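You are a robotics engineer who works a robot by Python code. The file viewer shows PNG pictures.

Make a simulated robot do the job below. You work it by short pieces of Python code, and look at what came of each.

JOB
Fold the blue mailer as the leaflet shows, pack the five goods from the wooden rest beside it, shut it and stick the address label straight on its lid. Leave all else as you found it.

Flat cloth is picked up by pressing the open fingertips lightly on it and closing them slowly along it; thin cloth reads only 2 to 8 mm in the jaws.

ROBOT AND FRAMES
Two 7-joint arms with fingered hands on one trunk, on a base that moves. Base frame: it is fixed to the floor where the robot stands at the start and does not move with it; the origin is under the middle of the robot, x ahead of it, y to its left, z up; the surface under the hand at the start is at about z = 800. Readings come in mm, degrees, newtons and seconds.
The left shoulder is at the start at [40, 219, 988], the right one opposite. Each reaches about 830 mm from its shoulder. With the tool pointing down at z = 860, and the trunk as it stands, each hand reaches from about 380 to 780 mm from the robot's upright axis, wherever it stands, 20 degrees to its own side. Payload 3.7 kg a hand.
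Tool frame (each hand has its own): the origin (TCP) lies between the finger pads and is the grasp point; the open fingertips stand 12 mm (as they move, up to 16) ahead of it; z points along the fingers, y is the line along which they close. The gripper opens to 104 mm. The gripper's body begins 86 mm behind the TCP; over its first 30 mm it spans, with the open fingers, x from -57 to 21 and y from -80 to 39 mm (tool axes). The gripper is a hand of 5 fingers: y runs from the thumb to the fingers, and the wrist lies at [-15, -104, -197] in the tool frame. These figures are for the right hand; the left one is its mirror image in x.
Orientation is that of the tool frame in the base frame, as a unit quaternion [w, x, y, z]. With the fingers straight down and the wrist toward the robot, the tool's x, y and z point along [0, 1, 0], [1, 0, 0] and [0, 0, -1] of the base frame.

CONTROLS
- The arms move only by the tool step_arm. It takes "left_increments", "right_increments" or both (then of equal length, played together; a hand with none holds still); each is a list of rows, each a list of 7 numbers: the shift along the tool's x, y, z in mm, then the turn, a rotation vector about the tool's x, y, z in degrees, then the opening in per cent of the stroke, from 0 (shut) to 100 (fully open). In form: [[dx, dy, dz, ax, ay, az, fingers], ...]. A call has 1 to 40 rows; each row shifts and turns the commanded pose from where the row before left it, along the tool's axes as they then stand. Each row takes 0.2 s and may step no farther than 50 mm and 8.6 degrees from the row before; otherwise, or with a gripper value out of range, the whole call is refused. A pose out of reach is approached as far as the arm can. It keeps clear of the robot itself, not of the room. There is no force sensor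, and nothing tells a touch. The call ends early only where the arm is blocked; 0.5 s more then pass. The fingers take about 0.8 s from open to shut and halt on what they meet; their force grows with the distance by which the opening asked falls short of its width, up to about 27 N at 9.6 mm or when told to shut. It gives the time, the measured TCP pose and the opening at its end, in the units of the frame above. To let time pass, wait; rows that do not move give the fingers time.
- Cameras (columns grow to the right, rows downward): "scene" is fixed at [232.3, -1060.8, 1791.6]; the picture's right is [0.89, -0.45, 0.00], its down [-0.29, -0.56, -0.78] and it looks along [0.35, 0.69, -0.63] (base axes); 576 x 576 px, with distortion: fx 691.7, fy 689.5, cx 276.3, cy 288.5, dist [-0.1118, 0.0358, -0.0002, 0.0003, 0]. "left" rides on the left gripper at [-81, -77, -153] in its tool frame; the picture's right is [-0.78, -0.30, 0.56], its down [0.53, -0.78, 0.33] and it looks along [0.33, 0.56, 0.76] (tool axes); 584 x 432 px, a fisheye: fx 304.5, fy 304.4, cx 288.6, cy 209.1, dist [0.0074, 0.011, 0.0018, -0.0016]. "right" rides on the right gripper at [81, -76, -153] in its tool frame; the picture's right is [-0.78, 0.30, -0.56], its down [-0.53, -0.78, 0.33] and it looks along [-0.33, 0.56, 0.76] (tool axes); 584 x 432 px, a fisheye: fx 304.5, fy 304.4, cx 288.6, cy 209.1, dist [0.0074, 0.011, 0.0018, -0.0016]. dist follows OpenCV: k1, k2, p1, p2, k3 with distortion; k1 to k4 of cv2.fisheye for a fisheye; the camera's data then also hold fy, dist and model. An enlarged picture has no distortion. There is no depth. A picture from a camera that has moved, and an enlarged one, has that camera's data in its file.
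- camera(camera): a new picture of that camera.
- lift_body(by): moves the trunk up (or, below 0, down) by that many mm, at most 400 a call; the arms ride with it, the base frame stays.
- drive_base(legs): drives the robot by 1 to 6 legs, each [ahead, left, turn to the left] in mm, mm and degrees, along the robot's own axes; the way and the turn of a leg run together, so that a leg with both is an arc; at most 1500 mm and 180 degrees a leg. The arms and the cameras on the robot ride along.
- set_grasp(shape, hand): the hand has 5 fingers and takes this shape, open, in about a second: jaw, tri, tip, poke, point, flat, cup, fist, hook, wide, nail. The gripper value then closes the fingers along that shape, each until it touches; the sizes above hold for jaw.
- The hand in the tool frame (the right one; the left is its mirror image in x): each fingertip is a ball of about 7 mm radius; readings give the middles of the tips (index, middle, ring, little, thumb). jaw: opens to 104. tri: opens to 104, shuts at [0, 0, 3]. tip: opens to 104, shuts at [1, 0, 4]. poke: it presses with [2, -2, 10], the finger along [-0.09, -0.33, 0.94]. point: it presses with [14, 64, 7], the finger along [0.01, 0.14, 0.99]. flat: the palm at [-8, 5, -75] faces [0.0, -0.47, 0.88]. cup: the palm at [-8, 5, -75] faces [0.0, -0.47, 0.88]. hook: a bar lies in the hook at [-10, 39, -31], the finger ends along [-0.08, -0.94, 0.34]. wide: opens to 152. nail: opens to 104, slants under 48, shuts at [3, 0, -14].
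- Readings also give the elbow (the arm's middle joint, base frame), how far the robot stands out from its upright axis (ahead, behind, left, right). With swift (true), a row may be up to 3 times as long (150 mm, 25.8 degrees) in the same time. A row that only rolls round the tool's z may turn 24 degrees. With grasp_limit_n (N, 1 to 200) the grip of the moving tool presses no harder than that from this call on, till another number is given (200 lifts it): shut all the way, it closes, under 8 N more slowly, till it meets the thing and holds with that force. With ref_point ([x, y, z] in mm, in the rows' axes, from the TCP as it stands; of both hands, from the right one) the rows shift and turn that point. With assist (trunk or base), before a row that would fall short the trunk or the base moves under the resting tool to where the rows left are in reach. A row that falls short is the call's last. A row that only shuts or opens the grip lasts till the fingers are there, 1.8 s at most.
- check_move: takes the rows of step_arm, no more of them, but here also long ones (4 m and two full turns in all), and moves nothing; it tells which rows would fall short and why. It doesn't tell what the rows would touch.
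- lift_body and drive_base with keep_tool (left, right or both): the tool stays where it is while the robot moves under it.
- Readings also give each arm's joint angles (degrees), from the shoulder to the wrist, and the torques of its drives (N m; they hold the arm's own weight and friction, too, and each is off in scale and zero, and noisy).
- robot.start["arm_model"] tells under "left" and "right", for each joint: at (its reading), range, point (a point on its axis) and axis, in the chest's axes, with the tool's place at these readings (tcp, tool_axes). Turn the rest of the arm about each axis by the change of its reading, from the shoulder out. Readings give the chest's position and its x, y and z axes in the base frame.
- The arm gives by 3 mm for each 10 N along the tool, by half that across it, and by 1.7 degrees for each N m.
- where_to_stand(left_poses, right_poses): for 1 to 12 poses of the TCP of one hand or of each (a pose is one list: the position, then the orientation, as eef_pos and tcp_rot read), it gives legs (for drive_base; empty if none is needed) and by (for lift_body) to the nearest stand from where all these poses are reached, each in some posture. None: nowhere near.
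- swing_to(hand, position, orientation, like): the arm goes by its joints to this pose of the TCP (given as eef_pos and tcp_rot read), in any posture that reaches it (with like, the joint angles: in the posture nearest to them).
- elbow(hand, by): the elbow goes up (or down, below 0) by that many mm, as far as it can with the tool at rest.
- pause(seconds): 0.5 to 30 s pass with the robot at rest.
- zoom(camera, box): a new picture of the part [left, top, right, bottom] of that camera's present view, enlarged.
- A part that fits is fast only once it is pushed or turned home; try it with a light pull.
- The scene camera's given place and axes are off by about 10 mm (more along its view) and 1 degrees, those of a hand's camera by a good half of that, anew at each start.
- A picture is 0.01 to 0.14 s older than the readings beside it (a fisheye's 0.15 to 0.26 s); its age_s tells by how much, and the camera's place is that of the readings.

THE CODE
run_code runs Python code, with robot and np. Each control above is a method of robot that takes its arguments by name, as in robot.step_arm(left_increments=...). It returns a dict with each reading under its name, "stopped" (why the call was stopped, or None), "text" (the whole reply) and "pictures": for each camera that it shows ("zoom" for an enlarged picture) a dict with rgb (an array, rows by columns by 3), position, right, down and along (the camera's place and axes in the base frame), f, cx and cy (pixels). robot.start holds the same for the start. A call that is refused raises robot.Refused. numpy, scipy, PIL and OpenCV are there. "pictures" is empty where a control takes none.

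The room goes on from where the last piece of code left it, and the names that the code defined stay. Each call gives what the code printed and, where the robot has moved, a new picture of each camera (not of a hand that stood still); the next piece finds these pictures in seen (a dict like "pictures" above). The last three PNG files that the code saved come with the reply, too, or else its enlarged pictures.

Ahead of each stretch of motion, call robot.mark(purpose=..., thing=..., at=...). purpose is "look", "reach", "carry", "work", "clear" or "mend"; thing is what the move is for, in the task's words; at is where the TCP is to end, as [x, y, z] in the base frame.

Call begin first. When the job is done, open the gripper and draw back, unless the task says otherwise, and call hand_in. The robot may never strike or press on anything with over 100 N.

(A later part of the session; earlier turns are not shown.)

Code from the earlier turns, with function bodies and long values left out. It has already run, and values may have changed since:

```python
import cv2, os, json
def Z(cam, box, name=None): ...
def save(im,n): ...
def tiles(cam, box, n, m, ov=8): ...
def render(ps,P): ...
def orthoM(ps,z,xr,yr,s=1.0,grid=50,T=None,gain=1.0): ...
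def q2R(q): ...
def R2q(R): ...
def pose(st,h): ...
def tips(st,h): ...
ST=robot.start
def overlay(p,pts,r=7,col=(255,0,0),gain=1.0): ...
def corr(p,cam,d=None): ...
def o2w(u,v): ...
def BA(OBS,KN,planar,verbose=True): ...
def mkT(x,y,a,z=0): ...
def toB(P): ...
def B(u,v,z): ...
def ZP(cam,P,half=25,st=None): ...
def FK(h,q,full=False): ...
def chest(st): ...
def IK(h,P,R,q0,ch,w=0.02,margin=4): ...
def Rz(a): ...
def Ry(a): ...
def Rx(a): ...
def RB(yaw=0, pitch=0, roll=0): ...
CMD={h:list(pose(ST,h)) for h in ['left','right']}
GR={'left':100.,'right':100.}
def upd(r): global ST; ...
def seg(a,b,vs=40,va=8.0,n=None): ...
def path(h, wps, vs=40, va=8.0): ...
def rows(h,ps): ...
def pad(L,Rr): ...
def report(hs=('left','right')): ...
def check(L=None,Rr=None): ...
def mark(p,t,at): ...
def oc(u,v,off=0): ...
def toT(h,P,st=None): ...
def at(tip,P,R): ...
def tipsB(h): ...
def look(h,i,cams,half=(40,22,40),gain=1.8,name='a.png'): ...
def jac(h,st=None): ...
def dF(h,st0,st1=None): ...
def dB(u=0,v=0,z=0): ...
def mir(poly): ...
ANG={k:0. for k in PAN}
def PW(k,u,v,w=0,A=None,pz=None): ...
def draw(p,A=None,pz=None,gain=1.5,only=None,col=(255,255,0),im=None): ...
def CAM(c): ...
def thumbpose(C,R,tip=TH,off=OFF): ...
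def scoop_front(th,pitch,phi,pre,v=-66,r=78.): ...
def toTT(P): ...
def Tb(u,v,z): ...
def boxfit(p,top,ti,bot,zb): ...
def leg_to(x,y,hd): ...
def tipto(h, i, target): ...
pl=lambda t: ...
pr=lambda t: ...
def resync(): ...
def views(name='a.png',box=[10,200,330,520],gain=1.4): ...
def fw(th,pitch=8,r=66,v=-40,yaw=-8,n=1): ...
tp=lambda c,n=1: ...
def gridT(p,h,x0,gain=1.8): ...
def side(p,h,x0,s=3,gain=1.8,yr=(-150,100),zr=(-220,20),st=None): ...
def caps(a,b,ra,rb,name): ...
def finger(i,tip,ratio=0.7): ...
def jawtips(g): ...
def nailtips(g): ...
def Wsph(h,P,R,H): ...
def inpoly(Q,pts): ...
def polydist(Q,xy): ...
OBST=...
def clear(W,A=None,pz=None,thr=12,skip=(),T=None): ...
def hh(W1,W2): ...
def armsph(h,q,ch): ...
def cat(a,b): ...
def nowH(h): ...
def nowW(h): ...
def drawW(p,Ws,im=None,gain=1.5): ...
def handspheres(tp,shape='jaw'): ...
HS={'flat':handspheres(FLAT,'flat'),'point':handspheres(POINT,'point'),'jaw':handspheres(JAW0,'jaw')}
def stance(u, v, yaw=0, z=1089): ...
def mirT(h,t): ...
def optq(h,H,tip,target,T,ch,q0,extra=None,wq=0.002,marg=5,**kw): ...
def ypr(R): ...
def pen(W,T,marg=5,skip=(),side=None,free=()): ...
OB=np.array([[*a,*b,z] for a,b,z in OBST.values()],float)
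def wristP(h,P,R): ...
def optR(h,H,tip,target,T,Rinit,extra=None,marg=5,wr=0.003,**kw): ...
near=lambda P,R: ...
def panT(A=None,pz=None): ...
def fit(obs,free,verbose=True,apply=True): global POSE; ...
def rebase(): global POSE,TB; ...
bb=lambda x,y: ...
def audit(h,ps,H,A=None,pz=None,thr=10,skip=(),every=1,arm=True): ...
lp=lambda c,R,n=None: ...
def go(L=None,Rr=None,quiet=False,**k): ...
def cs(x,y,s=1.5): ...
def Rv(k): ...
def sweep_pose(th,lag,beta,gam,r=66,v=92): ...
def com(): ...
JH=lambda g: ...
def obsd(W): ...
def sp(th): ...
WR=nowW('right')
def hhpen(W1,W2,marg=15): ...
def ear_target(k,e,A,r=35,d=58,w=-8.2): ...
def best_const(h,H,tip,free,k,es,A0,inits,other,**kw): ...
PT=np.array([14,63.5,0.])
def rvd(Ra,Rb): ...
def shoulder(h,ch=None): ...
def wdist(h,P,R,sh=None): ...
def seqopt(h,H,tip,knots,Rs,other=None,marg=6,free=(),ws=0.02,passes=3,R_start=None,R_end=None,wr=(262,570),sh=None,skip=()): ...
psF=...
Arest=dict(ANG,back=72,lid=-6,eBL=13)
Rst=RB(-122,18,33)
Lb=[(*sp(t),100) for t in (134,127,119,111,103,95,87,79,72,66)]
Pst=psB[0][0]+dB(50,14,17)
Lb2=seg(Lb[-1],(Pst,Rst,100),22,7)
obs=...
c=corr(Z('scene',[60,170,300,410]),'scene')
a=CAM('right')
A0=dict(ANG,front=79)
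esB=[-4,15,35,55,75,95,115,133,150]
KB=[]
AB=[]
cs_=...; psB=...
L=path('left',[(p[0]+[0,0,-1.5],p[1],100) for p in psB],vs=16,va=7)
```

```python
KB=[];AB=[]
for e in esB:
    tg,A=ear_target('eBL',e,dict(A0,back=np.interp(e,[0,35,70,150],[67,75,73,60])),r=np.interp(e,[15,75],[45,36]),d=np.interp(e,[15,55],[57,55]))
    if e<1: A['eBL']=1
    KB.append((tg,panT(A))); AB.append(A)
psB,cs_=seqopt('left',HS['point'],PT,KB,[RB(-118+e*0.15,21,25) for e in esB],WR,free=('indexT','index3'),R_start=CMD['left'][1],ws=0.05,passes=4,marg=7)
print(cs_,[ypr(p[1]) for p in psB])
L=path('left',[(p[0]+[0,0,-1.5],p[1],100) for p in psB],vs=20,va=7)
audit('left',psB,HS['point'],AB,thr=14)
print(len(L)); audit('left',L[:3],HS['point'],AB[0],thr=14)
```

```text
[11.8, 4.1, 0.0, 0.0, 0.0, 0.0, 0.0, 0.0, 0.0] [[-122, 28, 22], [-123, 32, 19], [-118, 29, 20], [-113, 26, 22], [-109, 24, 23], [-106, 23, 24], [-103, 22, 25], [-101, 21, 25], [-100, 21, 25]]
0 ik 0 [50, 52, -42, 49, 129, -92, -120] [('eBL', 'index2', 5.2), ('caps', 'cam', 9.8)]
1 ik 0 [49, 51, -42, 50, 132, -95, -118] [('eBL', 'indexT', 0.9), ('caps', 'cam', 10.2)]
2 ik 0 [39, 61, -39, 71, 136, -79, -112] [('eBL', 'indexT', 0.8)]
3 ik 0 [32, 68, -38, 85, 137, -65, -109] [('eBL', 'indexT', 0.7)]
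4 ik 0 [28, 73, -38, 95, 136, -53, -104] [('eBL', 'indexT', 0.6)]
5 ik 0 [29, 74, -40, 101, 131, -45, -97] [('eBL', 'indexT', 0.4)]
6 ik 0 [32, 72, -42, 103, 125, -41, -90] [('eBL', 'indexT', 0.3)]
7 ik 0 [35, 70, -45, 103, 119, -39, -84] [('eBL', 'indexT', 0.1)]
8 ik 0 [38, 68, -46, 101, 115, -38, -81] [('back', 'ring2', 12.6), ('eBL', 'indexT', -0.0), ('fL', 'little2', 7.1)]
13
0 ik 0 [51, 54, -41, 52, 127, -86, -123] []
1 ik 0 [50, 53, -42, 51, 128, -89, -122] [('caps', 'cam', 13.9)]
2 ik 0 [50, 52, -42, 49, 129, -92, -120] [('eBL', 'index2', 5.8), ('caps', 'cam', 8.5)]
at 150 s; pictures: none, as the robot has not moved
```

```python
print(OB.shape, OB[list(OBST).index('caps')])
OB[list(OBST).index('caps'),4]=868
KB=[];AB=[]
for e in esB:
    tg,A=ear_target('eBL',e,dict(A0,back=np.interp(e,[0,35,70,150],[67,76,73,60])),r=np.interp(e,[15,75],[50,36]),d=np.interp(e,[15,55],[56,55]))
    if e<1: A['eBL']=1
    KB.append((tg,panT(A))); AB.append(A)
psB,cs_=seqopt('left',HS['point'],PT,KB,[RB(-115+e*0.13,22,20) for e in esB],WR,free=('indexT','index3','index2'),R_start=CMD['left'][1],ws=0.04,passes=4,marg=8)
print(cs_,[ypr(p[1]) for p in psB])
L=path('left',[(p[0]+[0,0,-1.5],p[1],100) for p in psB],vs=17,va=7)
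audit('left',psB,HS['point'],AB,thr=25)
print(len(L)); audit('left',L[:3],HS['point'],AB[0],thr=25)
```

```text
(11, 5) [-155.  -50.  445.  545.  855.]
[0.0, 0.0, 0.0, 0.0, 0.0, 0.0, 0.0, 0.0, 0.0] [[-118, 20, 29], [-115, 20, 26], [-112, 21, 24], [-109, 21, 22], [-106, 22, 21], [-104, 21, 21], [-101, 21, 21], [-99, 21, 21], [-97, 20, 23]]
0 ik 0 [42, 62, -40, 70, 130, -73, -117] [('eBL', 'index2', 0.6)]
1 ik 0 [38, 67, -39, 79, 132, -68, -111] [('eBL', 'index2', 0.5)]
2 ik 0 [33, 72, -39, 87, 135, -61, -107] [('eBL', 'indexT', 0.9)]
3 ik 0 [31, 75, -40, 94, 135, -54, -102] [('eBL', 'indexT', 0.8)]
4 ik 0 [30, 76, -41, 99, 134, -48, -98] [('eBL', 'indexT', 0.6)]
5 ik 0 [32, 75, -43, 102, 129, -44, -91] [('eBL', 'indexT', 0.5), ('fL', 'little1', 24.2)]
6 ik 0 [35, 73, -45, 103, 123, -40, -84] [('eBL', 'indexT', 0.3), ('fL', 'little1', 18.4)]
7 ik 0 [37, 71, -47, 104, 117, -38, -78] [('back', 'ring1', 23.0), ('eBL', 'indexT', 0.1), ('fL', 'little1', 14.1)]
8 ik 0 [40, 69, -49, 103, 112, -37, -74] [('back', 'ring2', 13.3), ('eBL', 'indexT', -0.0), ('lid', 'ring1', 15.9), ('fL', 'little2', 8.0)]
17
0 ik 0 [48, 58, -40, 60, 127, -80, -122] []
1 ik 0 [44, 60, -40, 65, 128, -77, -119] [('eBL', 'index2', 13.6)]
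2 ik 0 [42, 62, -39, 70, 129, -73, -117] [('eBL', 'index2', 0.9)]
at 150 s; pictures: none, as the robot has not moved
```

```python
st0=ST
mark('work','left back ear of the mailer',L[-1][0])
go(L)
print(dF('left',st0),tipsB('left')[0])
ANG.update(AB[-1])
a,b,c=views(box=[20,190,280,450])
```

```text
left B [ 96.2 132.3 834.6] err [-0.2 -1.   1. ] rot [-0.2 -0.   0.2] gap 0.1 q [39, 68, -48, 103, 111, -37, -73]
[ 3.5 -3.2 -3. ] [ 67.2  76.  850.6]
at 153 s; pictures: scene, left, a.png
```

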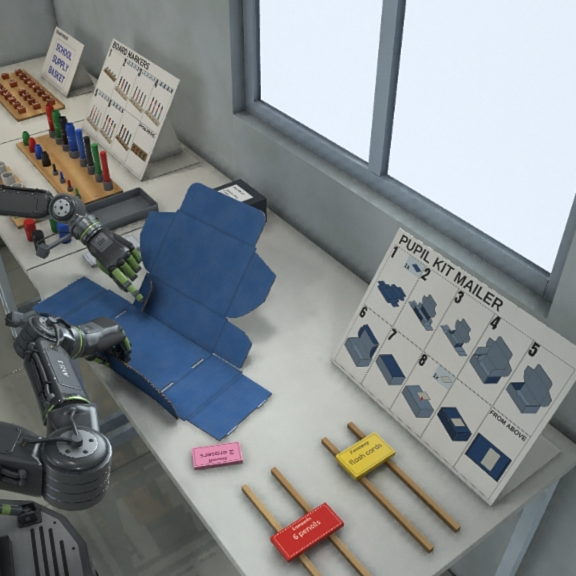

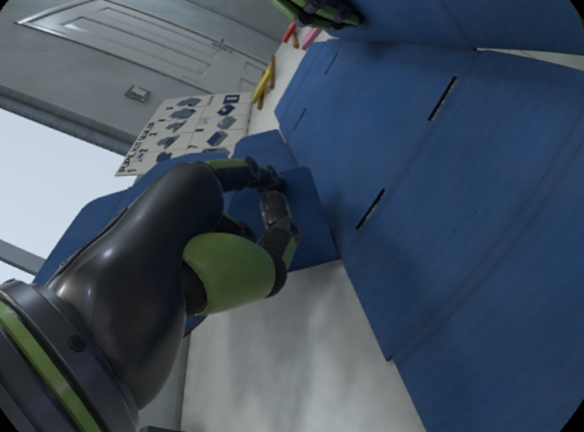

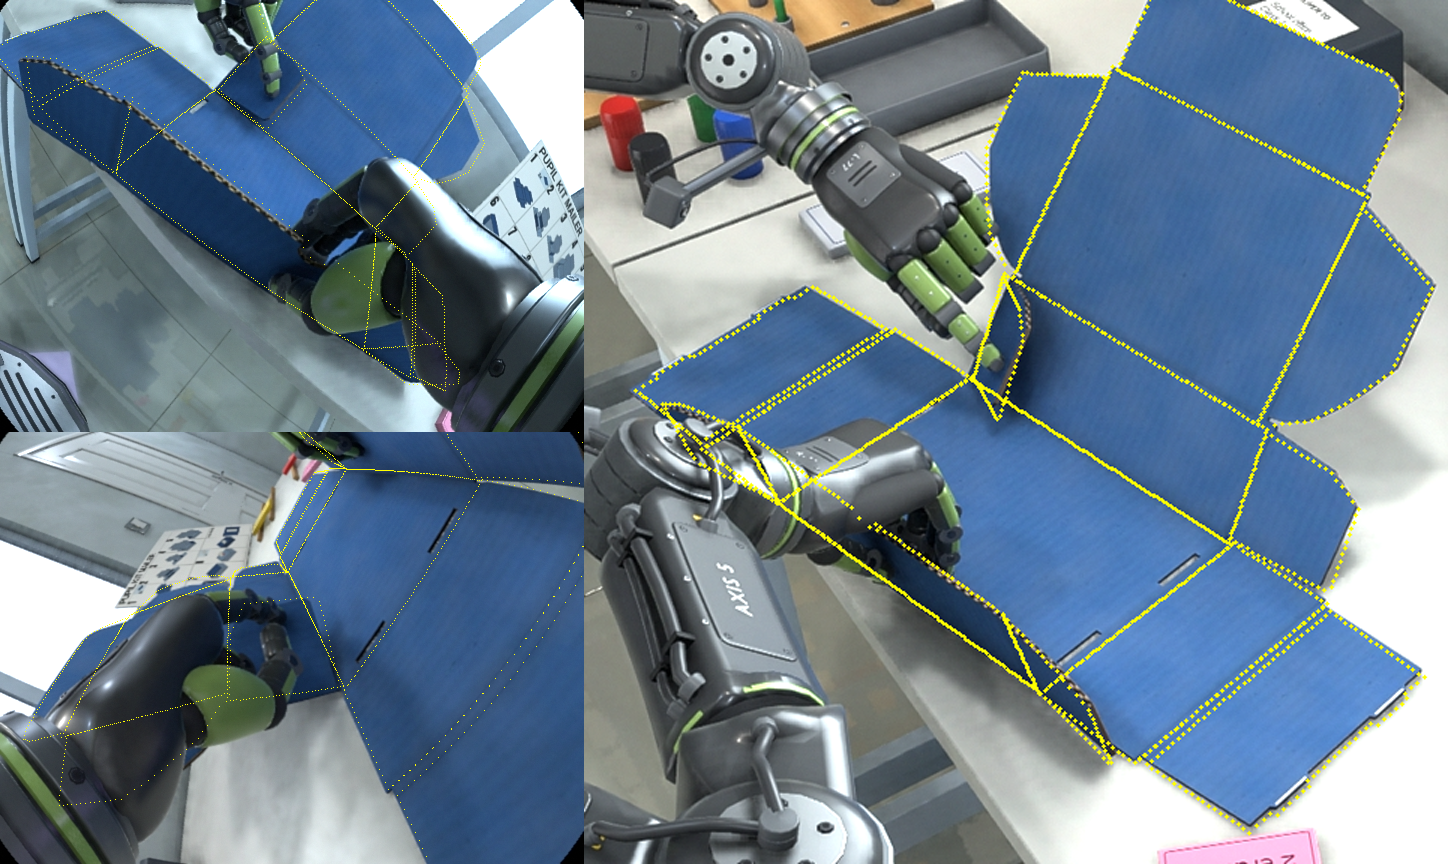

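```python
Ar=dict(ANG,back=66,eBL=76,front=79,eFL=-8,lid=-13)
K=[];AA=[]
for e in (128,105,82):
    tg,A=ear_target('eBL',e,dict(Ar,back=np.interp(e,[76,150],[66,60])),r=38,d=52); K.append((tg,panT(A))); AA.append(A)
for tg in (B(15,165,865),B(-35,195,885),B(-85,205,893),B(-122,192,875)):
    K.append((tg,panT(Ar))); AA.append(Ar)
esF=[-18,5,28,52,76,100,125,150]
for e in esF:
    tg,A=ear_target('eFL',e,Ar,r=np.interp(e,[5,76],[50,42]),d=55)
    if e<0: A['eFL']=-8
    K.append((tg,panT(A))); AA.append(A)
init=[RB(-97,22,22)]*4+[RB(-92,28,24),RB(-86,33,26),RB(-80,38,28)]+[p[1] for p in psF]
ps,cs_=seqopt('left',HS['point'],PT,K,init,WR,free=('indexT','index3','index2'),R_start=CMD['left'][1],ws=0.06,passes=4,marg=8,wr=(258,570))
print(cs_,[ypr(p[1]) for p in ps])
audit('left',ps,HS['point'],AA,thr=14)
```

```text
[0.0, 0.0, 0.0, 0.0, 0.0, 0.0, 0.0, 0.0, 0.1, 0.0, 0.0, 0.0, 0.0, 0.0, 0.0] [[-97, 21, 23], [-96, 23, 23], [-94, 24, 24], [-92, 27, 25], [-90, 30, 26], [-86, 34, 27], [-84, 38, 29], [-81, 39, 31], [-80, 41, 33], [-81, 42, 34], [-84, 42, 33], [-88, 42, 33], [-91, 41, 32], [-93, 41, 32], [-95, 40, 31]]
0 ik 0 [34, 73, -45, 105, 118, -35, -78] [('eBL', 'indexT', 0.2)]
1 ik 0 [28, 77, -42, 107, 126, -32, -86] [('eBL', 'indexT', 0.5)]
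2 ik 0 [21, 81, -38, 107, 138, -30, -98] [('eBL', 'indexT', 0.7)]
3 ik 0 [98, 93, -123, 115, 160, -26, -119] []
4 ik 0 [95, 108, -120, 125, 156, -28, -120] []
5 ik 0 [96, 119, -124, 134, 156, -28, -126] []
6 ik 0 [103, 126, -139, 138, 154, -25, -136] []
7 ik 21 [103, 119, -143, 137, 160, -18, -143] [('eFL', 'indexT', 9.1)]
8 ik 20 [106, 119, -143, 134, 160, -19, -143] [('eFL', 'indexT', -0.3)]
9 ik 24 [110, 116, -143, 131, 160, -21, -141] [('eFL', 'indexT', -0.0)]
10 ik 30 [113, 109, -143, 128, 160, -21, -137] [('eFL', 'indexT', 0.2)]
11 ik 39 [114, 101, -143, 126, 160, -19, -132] [('eFL', 'indexT', 0.4)]
12 ik 46 [115, 94, -143, 126, 160, -16, -128] [('eFL', 'indexT', 0.7)]
13 ik 0 [-6, 73, -22, 116, 160, -25, -136] [('eFL', 'indexT', 0.8)]
14 ik 0 [1, 71, -29, 117, 155, -22, -133] [('eFL', 'indexT', 0.9)]
at 153 s; pictures: none, as the robot has not moved
```

```python
L=path('left',[(p[0]+[0,0,-1.2],p[1],100) for p in ps],vs=26,va=7)
print(len(L)); check(L)
```

```text
23
every row is in reach
left fingertips at the last pose, as now bent (base frame): [[365.0, 22.0, 849.0], [358.0, 115.0, 859.0], [368.0, 124.0, 868.0], [374.0, 129.0, 878.0], [350.0, 61.0, 846.0]]
at 153 s; pictures: scene
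```

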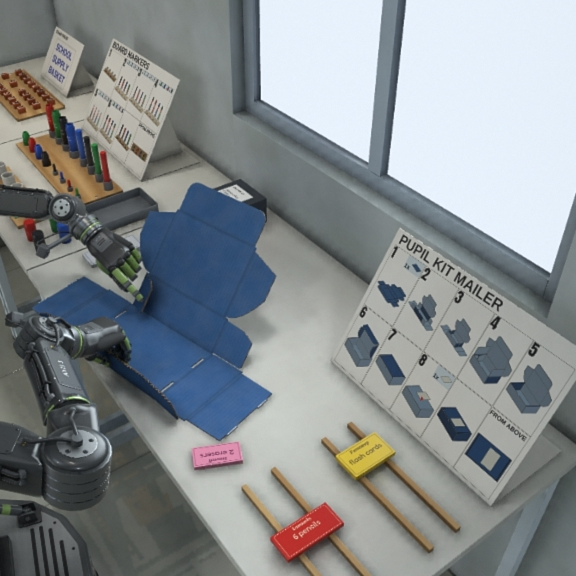

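```python
L1=path('left',[(p[0]+[0,0,-1.2],p[1],100) for p in ps[:8]],vs=30,va=7)
mark('reach','left front ear of the mailer',L1[-1][0])
go(L1)
print(tipsB('left')[0],toB(ST['left_elbow']))
ANG.update(Ar)
a,b,c=views(box=[0,190,260,450])
```

```text
left B [-88.1 222.4 816.1] err [ 0.4 -1.3 -1.1] rot [-0.  -0.  -0.2] gap 0.1 q [-39, 16, 33, 135, 100, -61, -99]
[-113.7  169.4  843.5] [-428.5  501.9  846.6]
at 158 s; pictures: scene, left, a.png
```

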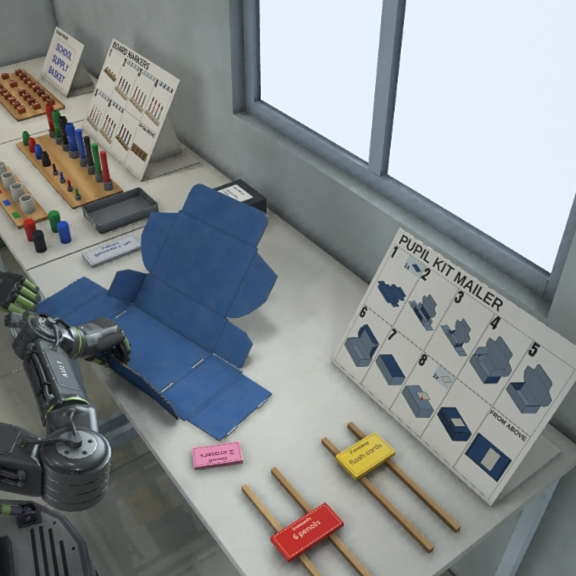

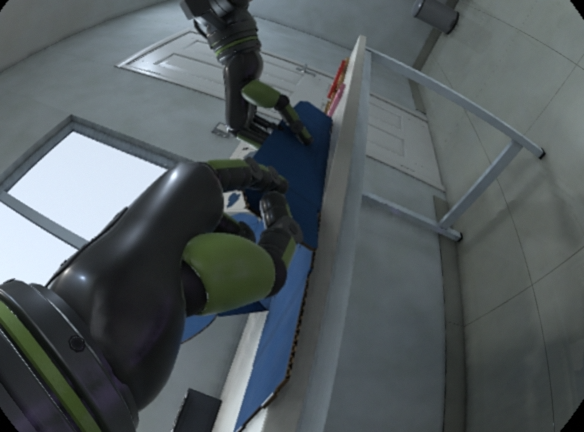

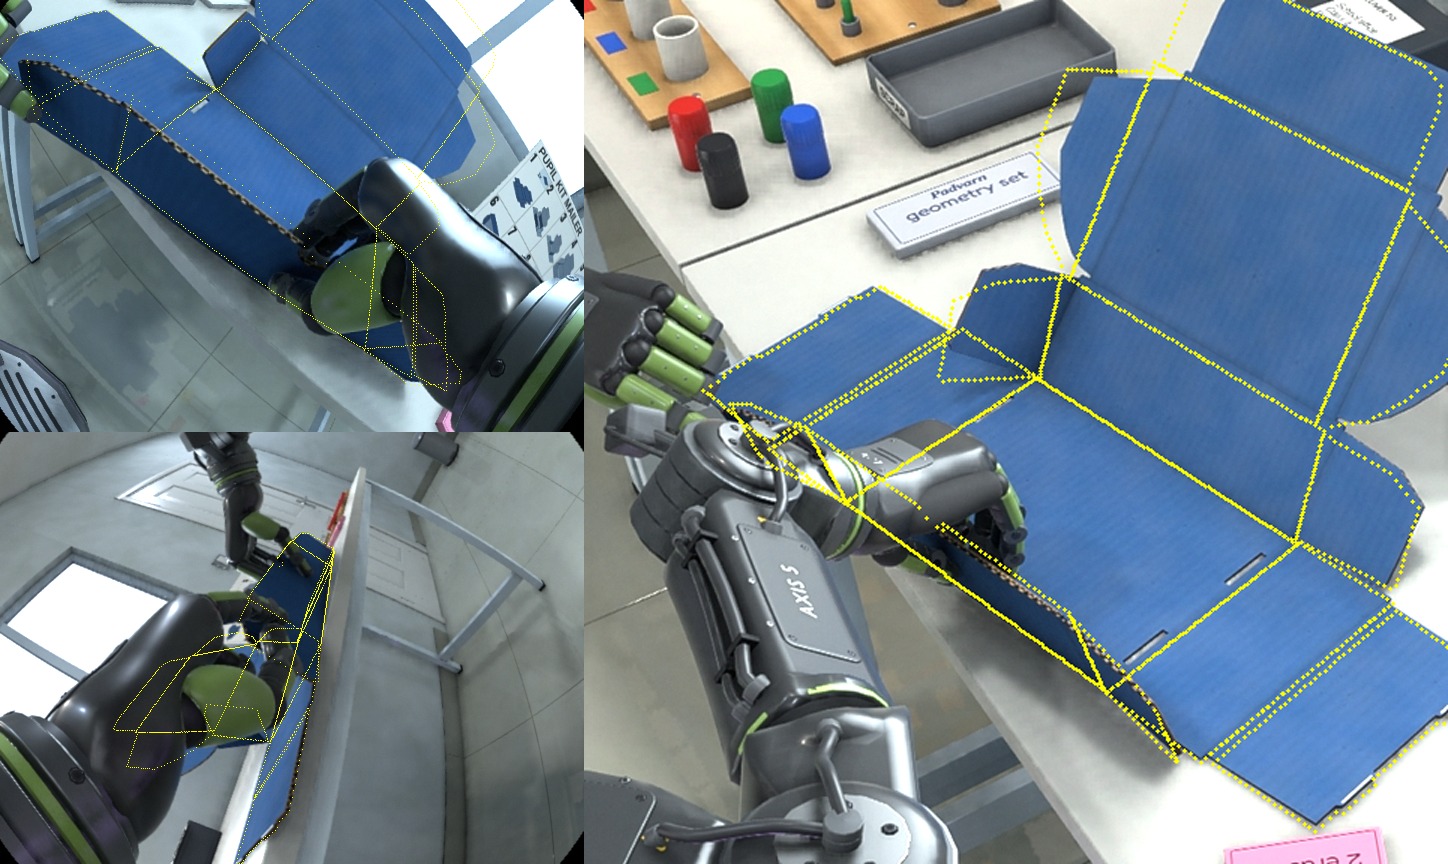

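```python
obs=[(c,cs(1187,79),'lid',(313.7,113)),(c,cs(1093,78),'fL',(282.5,182)),(c,cs(1081,276),'back',(158,118)),(c,cs(1331,430),'back',(158,-118)),(c,cs(982,270),'eBL',(140,196)),(c,cs(947,350),'eBL',(82,194)),(a,(240,18),'eBL',(140,196)),(a,(203,57),'eBL',(82,194))]
fit(obs,['back','lid','eBL'])
L2=path('left',[(p[0]+[0,0,-0.5],p[1],100) for p in ps[8:]],vs=16,va=7)
print(len(L2)); audit('left',ps[8:],HS['point'],[dict(A,back=ANG['back'],eBL=ANG['eBL']) for A in AA[8:]],thr=14)
```

```text
{'back': 49.9, 'lid': -0.4, 'eBL': 75.4} res [7.3 3.9 4.1 7.2 1.2 2.  8.9 2.1]
14
0 ik 0 [-36, 18, 34, 132, 102, -61, -99] [('eFL', 'indexT', -0.3)]
1 ik 0 [-31, 21, 33, 127, 103, -62, -100] [('eFL', 'indexT', -0.0)]
2 ik 0 [-24, 24, 29, 123, 103, -63, -99] [('eFL', 'indexT', 0.2)]
3 ik 0 [-18, 27, 24, 119, 103, -64, -97] [('eFL', 'indexT', 0.4)]
4 ik 0 [-13, 29, 19, 117, 101, -64, -95] [('eFL', 'indexT', 0.7)]
5 ik 0 [-9, 29, 15, 116, 99, -64, -93] [('eFL', 'indexT', 0.8)]
6 ik 0 [-9, 28, 11, 117, 96, -63, -92] [('eFL', 'indexT', 0.9)]
at 158 s; pictures: none, as the robot has not moved
```

```python
ANG.update(back=59,lid=-13,eBL=75)
c=corr(Z('scene',[80,170,300,390]),'scene'); a=ZP('right',B(80,110,850),55)
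save(np.hstack([cv2.resize(draw(c,gain=1.5),(864,864),interpolation=cv2.INTER_CUBIC),cv2.resize(draw(a,gain=1.5),(864,864),interpolation=cv2.INTER_CUBIC)]),'a.png')
```

```text
at 158 s; pictures: a.png
```

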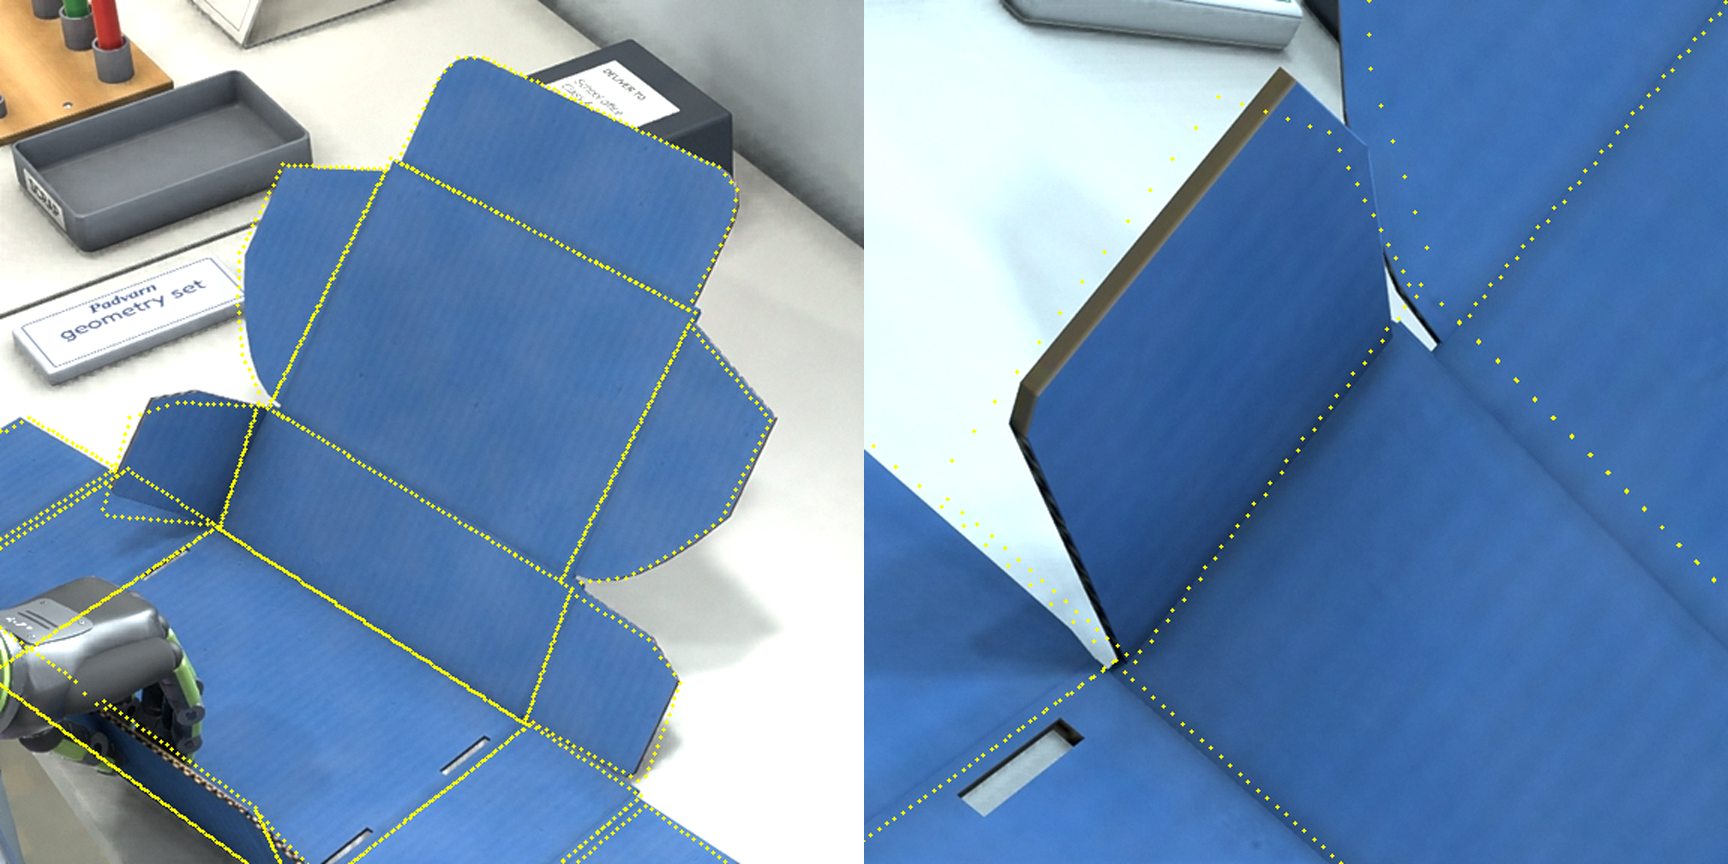

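```python
ANG.update(eBL=59)
mark('work','left front ear of the mailer',L2[-1][0])
go(L2)
ANG.update(eFL=150)
a,b,c=views(box=[0,190,260,450])
print(tipsB('left')[0],toB(ST['left_elbow']))
```

```text
left B [-15.8 123.1 820.4] err [ 0.4  0.8 -0.4] rot [-0.2 -0.2  0. ] gap 95.8 q [-9, 28, 11, 118, 97, -62, -92]
[-52.   77.9 848.7] [-267.5  475.5  813.2]
at 162 s; pictures: scene, left, a.png
```

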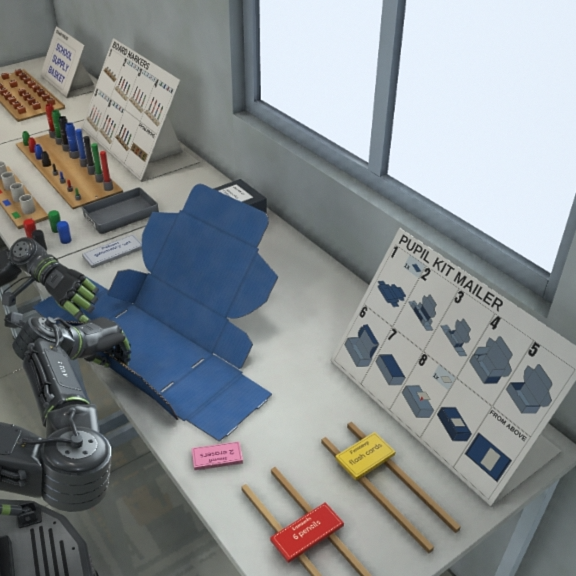

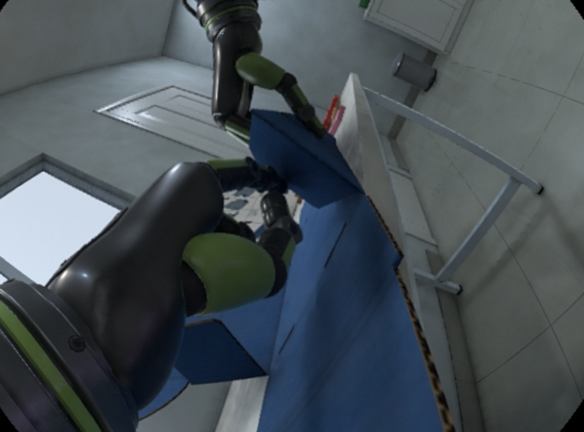

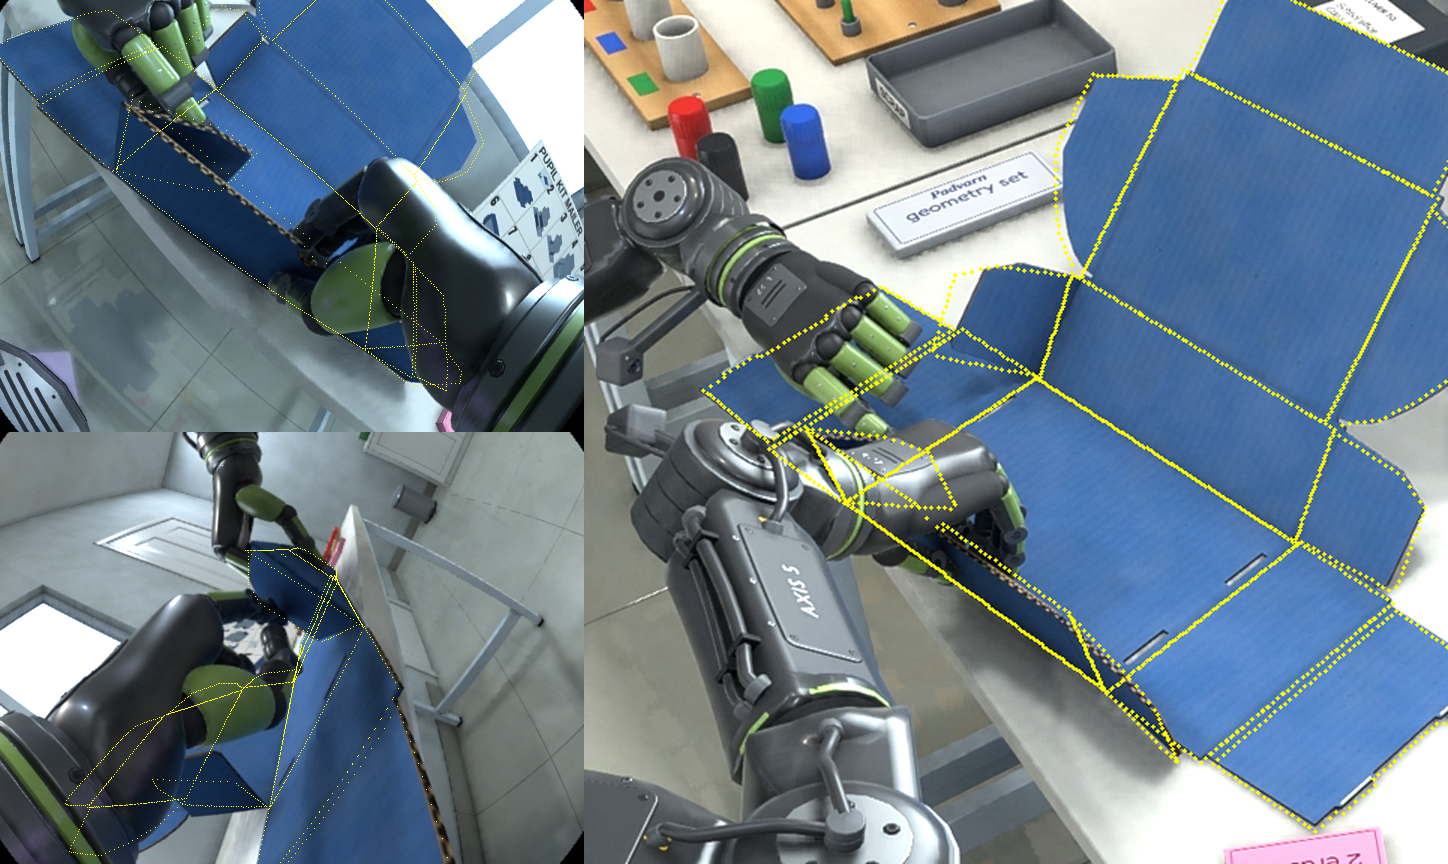

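```python
upd(robot.pause(seconds=8))
b=ZP('left',B(65,140,850),45); c=ZP('scene',B(80,130,860),22)
save(np.hstack([cv2.resize(draw(x,gain=1.8),(864,864),interpolation=cv2.INTER_CUBIC) for x in (b,c)]),'a.png'); print(b['rgb'].shape,c['rgb'].shape)
```

```text
(584, 584, 3) (576, 576, 3)
at 170 s; pictures: scene, a.png
```

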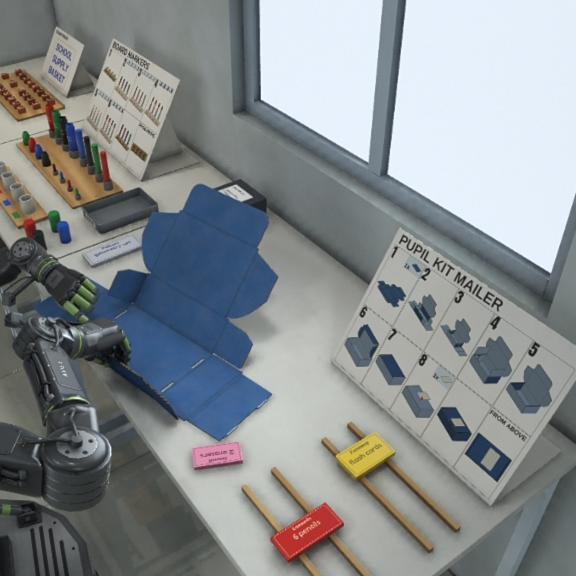

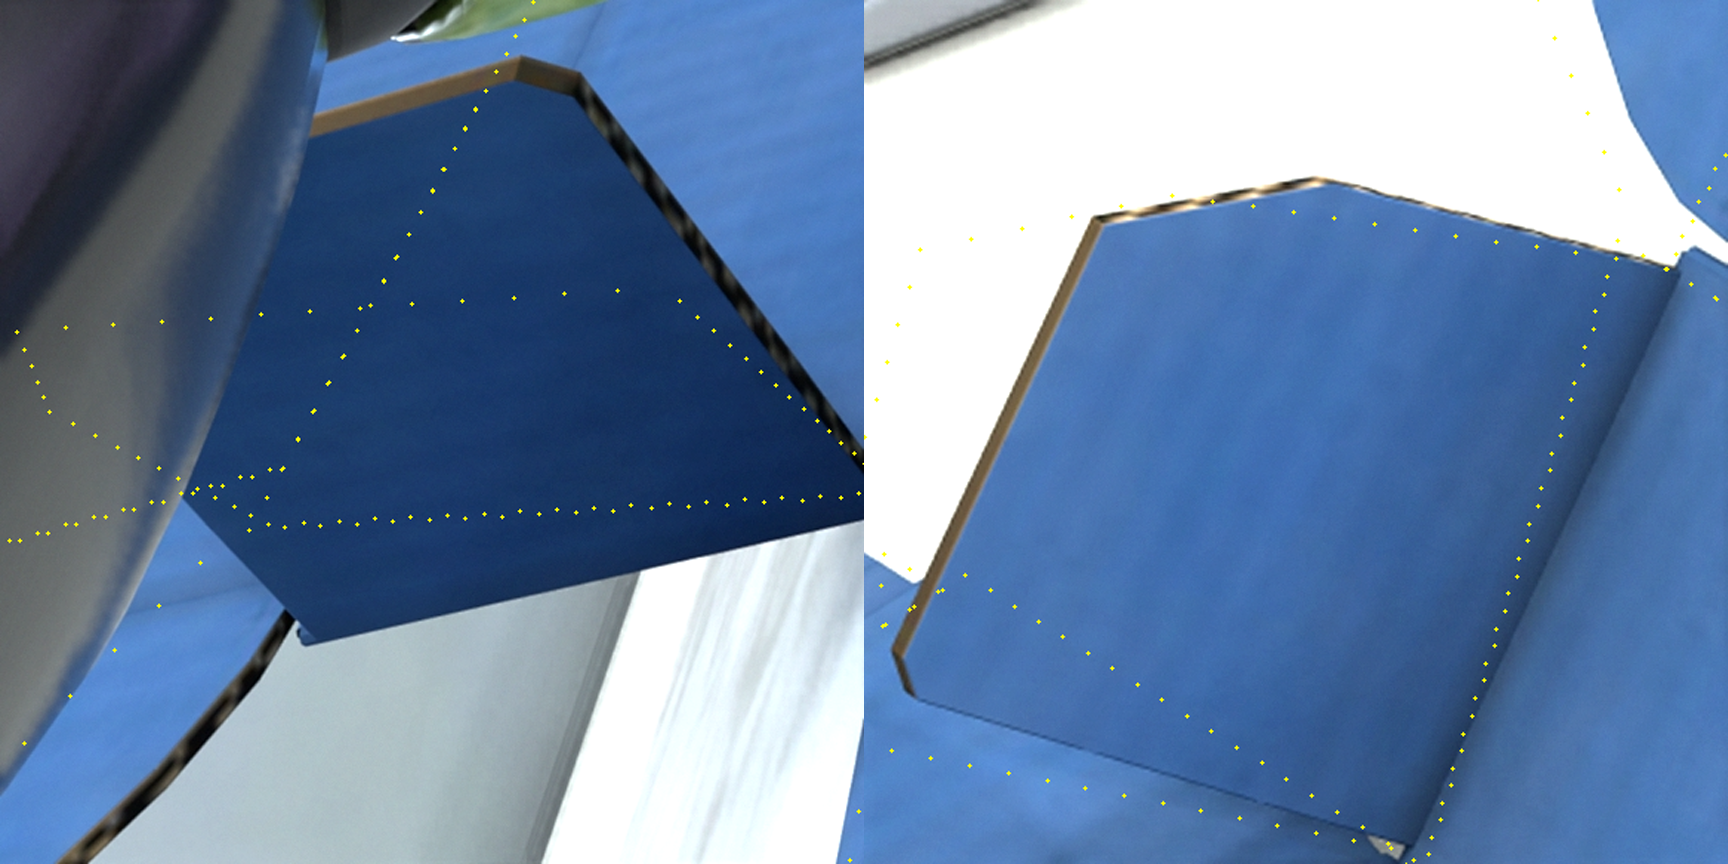

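```python
sb=584/864; sc=576/864
obs=[(b,(518*sb,70*sb),'eBL',(86,196)),(b,(579*sb,85*sb),'eBL',(82,192)),(b,(308*sb,640*sb),'back',(158,121)),
(c,((1098-864)*sc,220*sc),'eBL',(140,196)),(c,((1320-864)*sc,180*sc),'eBL',(152.3,171)),(c,((898-864)*sc,652*sc),'eBL',(86,196)),(c,((1693-864)*sc,248*sc),'back',(158,121)),(c,((1410-864)*sc,848*sc),'eBL',(82,120.5))]
fit(obs,['back','eBL'])
c2=corr(Z('scene',[80,170,300,390]),'scene')
ANG['lid']=-1
save(np.hstack([cv2.resize(draw(x,gain=1.6),(864,864),interpolation=cv2.INTER_CUBIC) for x in (c2,c)]),'a.png')
```

```text
{'back': 48.1, 'eBL': 75.8} res [0.9 0.9 1.9 0.5 1.3 0.8 1.6 2.5]
at 170 s; pictures: a.png
```

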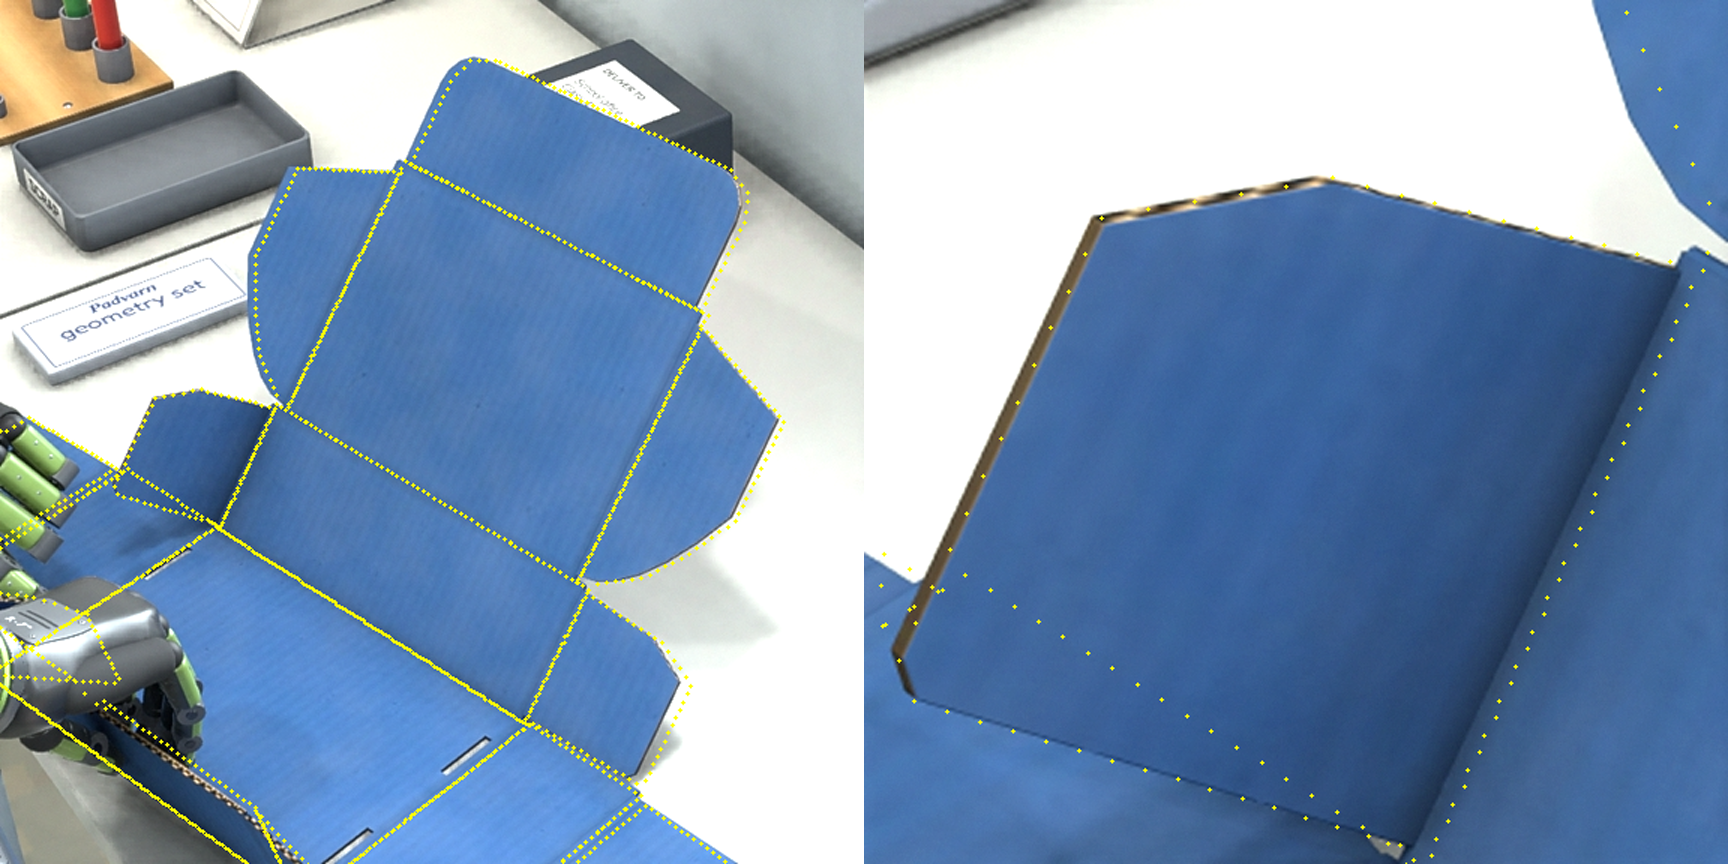

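```python
ANG.update(back=50,lid=-3)
tg,A=ear_target('eFL',64,dict(ANG,front=79),r=46,d=55)
Rf=ps[11][1]
L=path('left',[(p[0]+[0,0,-0.5],p[1],100) for p in (ps[13],ps[12],ps[11])]+[(at(mirT('left',PT),tg,Rf),Rf,100)],vs=25,va=7)
mark('clear','left front ear of the mailer',L[-1][0])
go(L)
ANG.update(eFL=76)
a=ZP('right',B(-55,125,845),75); b=ZP('left',B(-55,125,835),75)
save(np.hstack([cv2.resize(draw(x,gain=1.8),(864,864),interpolation=cv2.INTER_CUBIC) for x in (a,b)]),'a.png')
```

```text
left B [-12.6 201.6 827.4] err [-1.7  0.6 -0. ] rot [ 0.2 -0.4 -0. ] gap 95.8 q [-21, 28, 27, 120, 104, -64, -98]
at 172 s; pictures: scene, left, a.png
```

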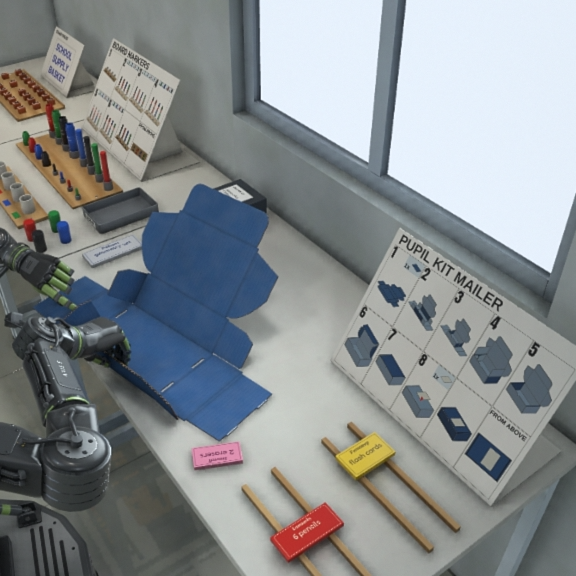

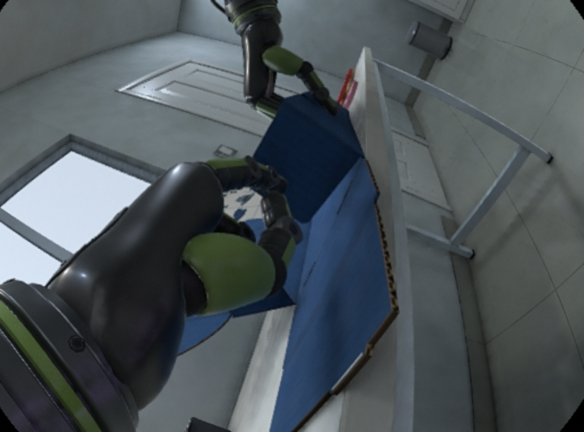

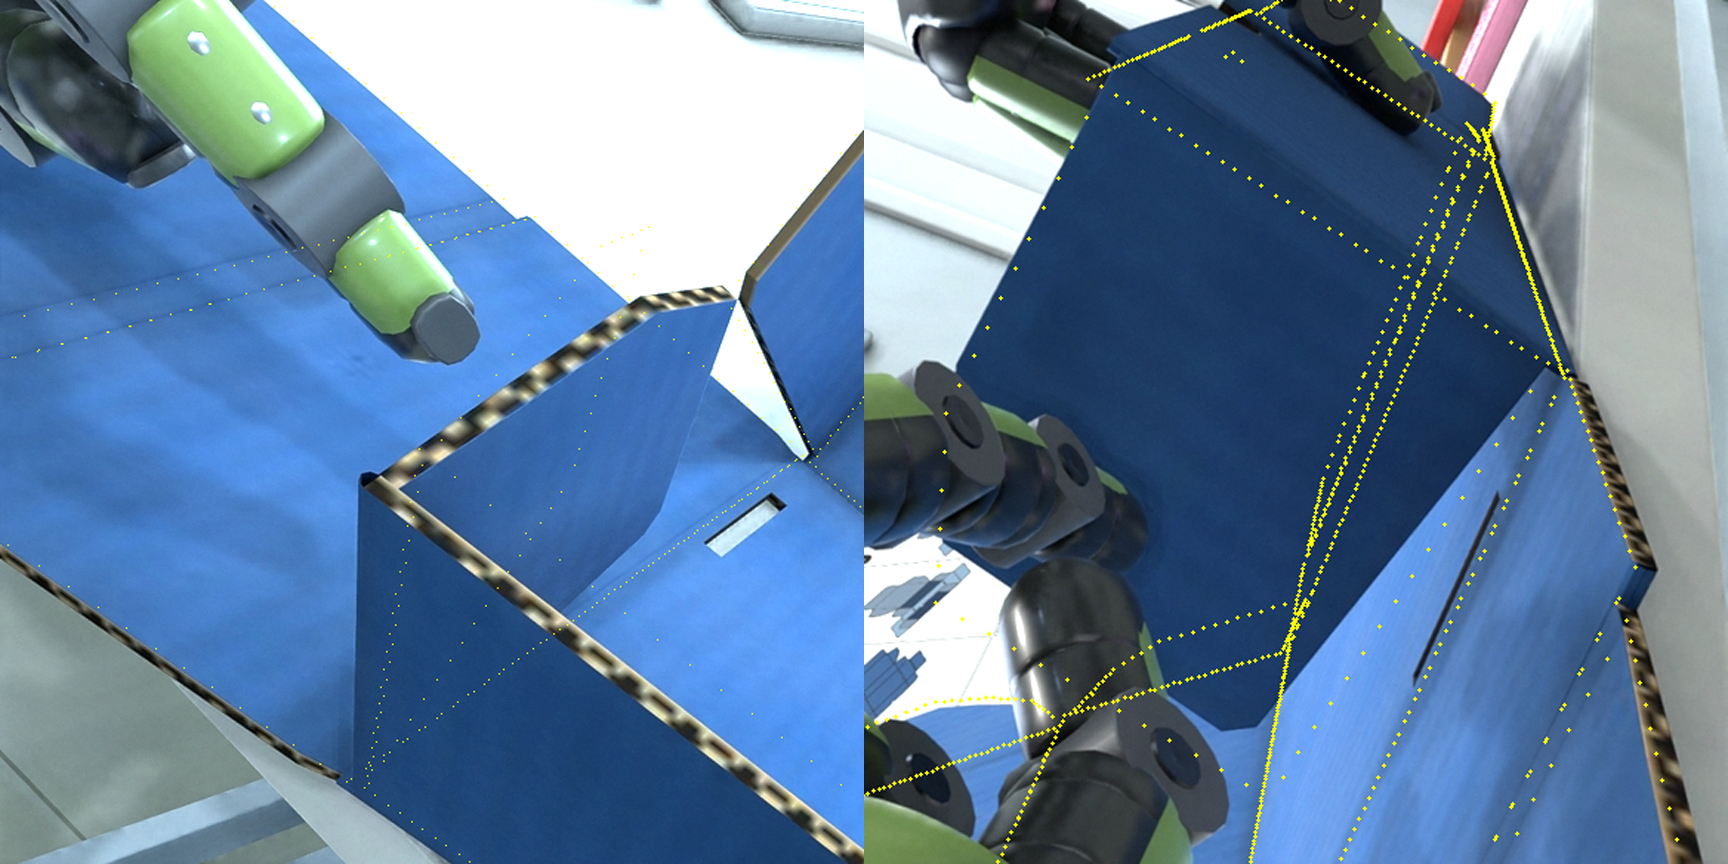

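```python
s_=584/864
def pa(x,y): return (x*s_,y*s_)
def pb(x,y): return ((x-864)*s_,y*s_)
obs=[(a,pa(368,478),'front',(-158,121)),(a,pa(648,301),'eFL',(-152.3,171)),(a,pa(729,293),'eFL',(-140,196)),(a,pa(662,510),'eFL',(-86,196)),(a,pa(338,777),'oL',(-80.5,123.3)),(a,pa(527,217),'oL',(80.5,202.5)),
(b,pb(1112,47),'front',(-158,121)),(b,pb(958,368),'eFL',(-152.3,171)),(b,pb(1225,728),'eFL',(-86,196)),(b,pb(1258,725),'eFL',(-82,192)),(b,pb(1655,574),'oL',(-80.5,202.5)),(b,pb(1577,378),'oL',(-80.5,123.3))]
fit(obs,['front','eFL','u','v','yaw'],apply=False)
fit(obs,['front','eFL'])
print(tipsB('right'))
```

```text
{'front': 75.3, 'eFL': 89.2, 'u': -0.5, 'v': 1.2, 'yaw': -0.0} res [1.4 1.3 1.7 1.2 0.2 1.1 1.1 0.7 0.1 0.4 1.7 1.7]
{'front': 75.1, 'eFL': 88.3} res [1.4 1.6 1.9 1.3 1.2 1.6 0.8 0.7 0.4 0.  2.1 1.8]
[[-83.7   1.2 838.4]
 [-81.6 -14.  836.6]
 [-82.6 -31.1 839.6]
 [-81.7 -46.5 852.4]
 [-95.1  -4.7 835.8]]
at 172 s; pictures: none, as the robot has not moved
```

```python
Ar=dict(ANG)
K=[];AA=[]
for tg in (B(-15,178,868),B(35,192,872),B(85,190,862),B(125,168,846),B(136,135,836)):
    K.append((tg,panT(Ar))); AA.append(Ar)
thsW=[45,54,63,72,81,90]
for th in thsW:
    A=dict(Ar,back=th); tg=PW('back',79.5+58,103,-8.2,A)
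    if th<50: A['back']=50
    K.append((tg,panT(A))); AA.append(A)
init=[RB(-92,34,28),RB(-98,27,25),RB(-106,22,25),RB(-112,22,28),RB(-115,25,30)]+[RB(-115,25,25)]*6
ps,cs_=seqopt('left',HS['point'],PT,K,init,WR,free=('indexT','index3'),R_start=CMD['left'][1],ws=0.03,passes=5,marg=7)
print(cs_,[ypr(p[1]) for p in ps])
for p,A in zip(ps,AA): print(clear(Wsph('left',p[0],p[1],HS['point']),A,thr=14),np.round(toTT(wristP('left',p[0],p[1]))))
```

```text
[0.0, 0.0, 0.0, 0.0, 0.0, 533.8, 586.7, 54.0, 8.3, 0.9, 0.0] [[-93, 37, 31], [-98, 34, 30], [-102, 31, 28], [-105, 31, 25], [-108, 35, 24], [-111, 39, 23], [-110, 41, 21], [-101, 39, -30], [-101, 34, -32], [-105, 33, -25], [-105, 33, -25]]
[] [-201.  420.  930.]
[] [-139.  445.  948.]
[] [-74. 453. 950.]
[] [-15. 443. 932.]
[('table', 'thumb1', 10.3)] [ 26. 418. 909.]
[('back', 'index2', 2.1), ('eBL', 'index2', 2.3), ('lid', 'index2', 9.1), ('fL', 'middle1', 1.3), ('geometry', 'cam', 8.9), ('table', 'thumb1', 4.2)] [ 45. 386. 893.]
[('back', 'index2', -1.3), ('eBL', 'index2', -1.3), ('lid', 'index2', 6.7), ('fL', 'middle1', 4.3), ('geometry', 'cam', 8.5), ('table', 'thumb1', 6.4)] [ 42. 386. 889.]
[('back', 'indexT', 0.7), ('eBL', 'index2', 3.9), ('lid', 'index2', 9.0), ('fL', 'index2', 9.6), ('table', 'thumb1', 9.9)] [ 29. 388. 876.]
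[('back', 'indexT', 0.7), ('eBL', 'index2', 5.7), ('lid', 'index2', 9.8), ('fL', 'index2', 11.1)] [ 35. 382. 896.]
[('back', 'indexT', 0.7), ('eBL', 'index2', 7.1), ('lid', 'index2', 10.8), ('fL', 'index2', 12.1)] [ 42. 374. 912.]
[('back', 'indexT', 0.6), ('eBL', 'index3', 7.9), ('lid', 'index2', 12.4), ('fL', 'index2', 13.7)] [ 33. 372. 914.]
at 172 s; pictures: none, as the robot has not moved
```

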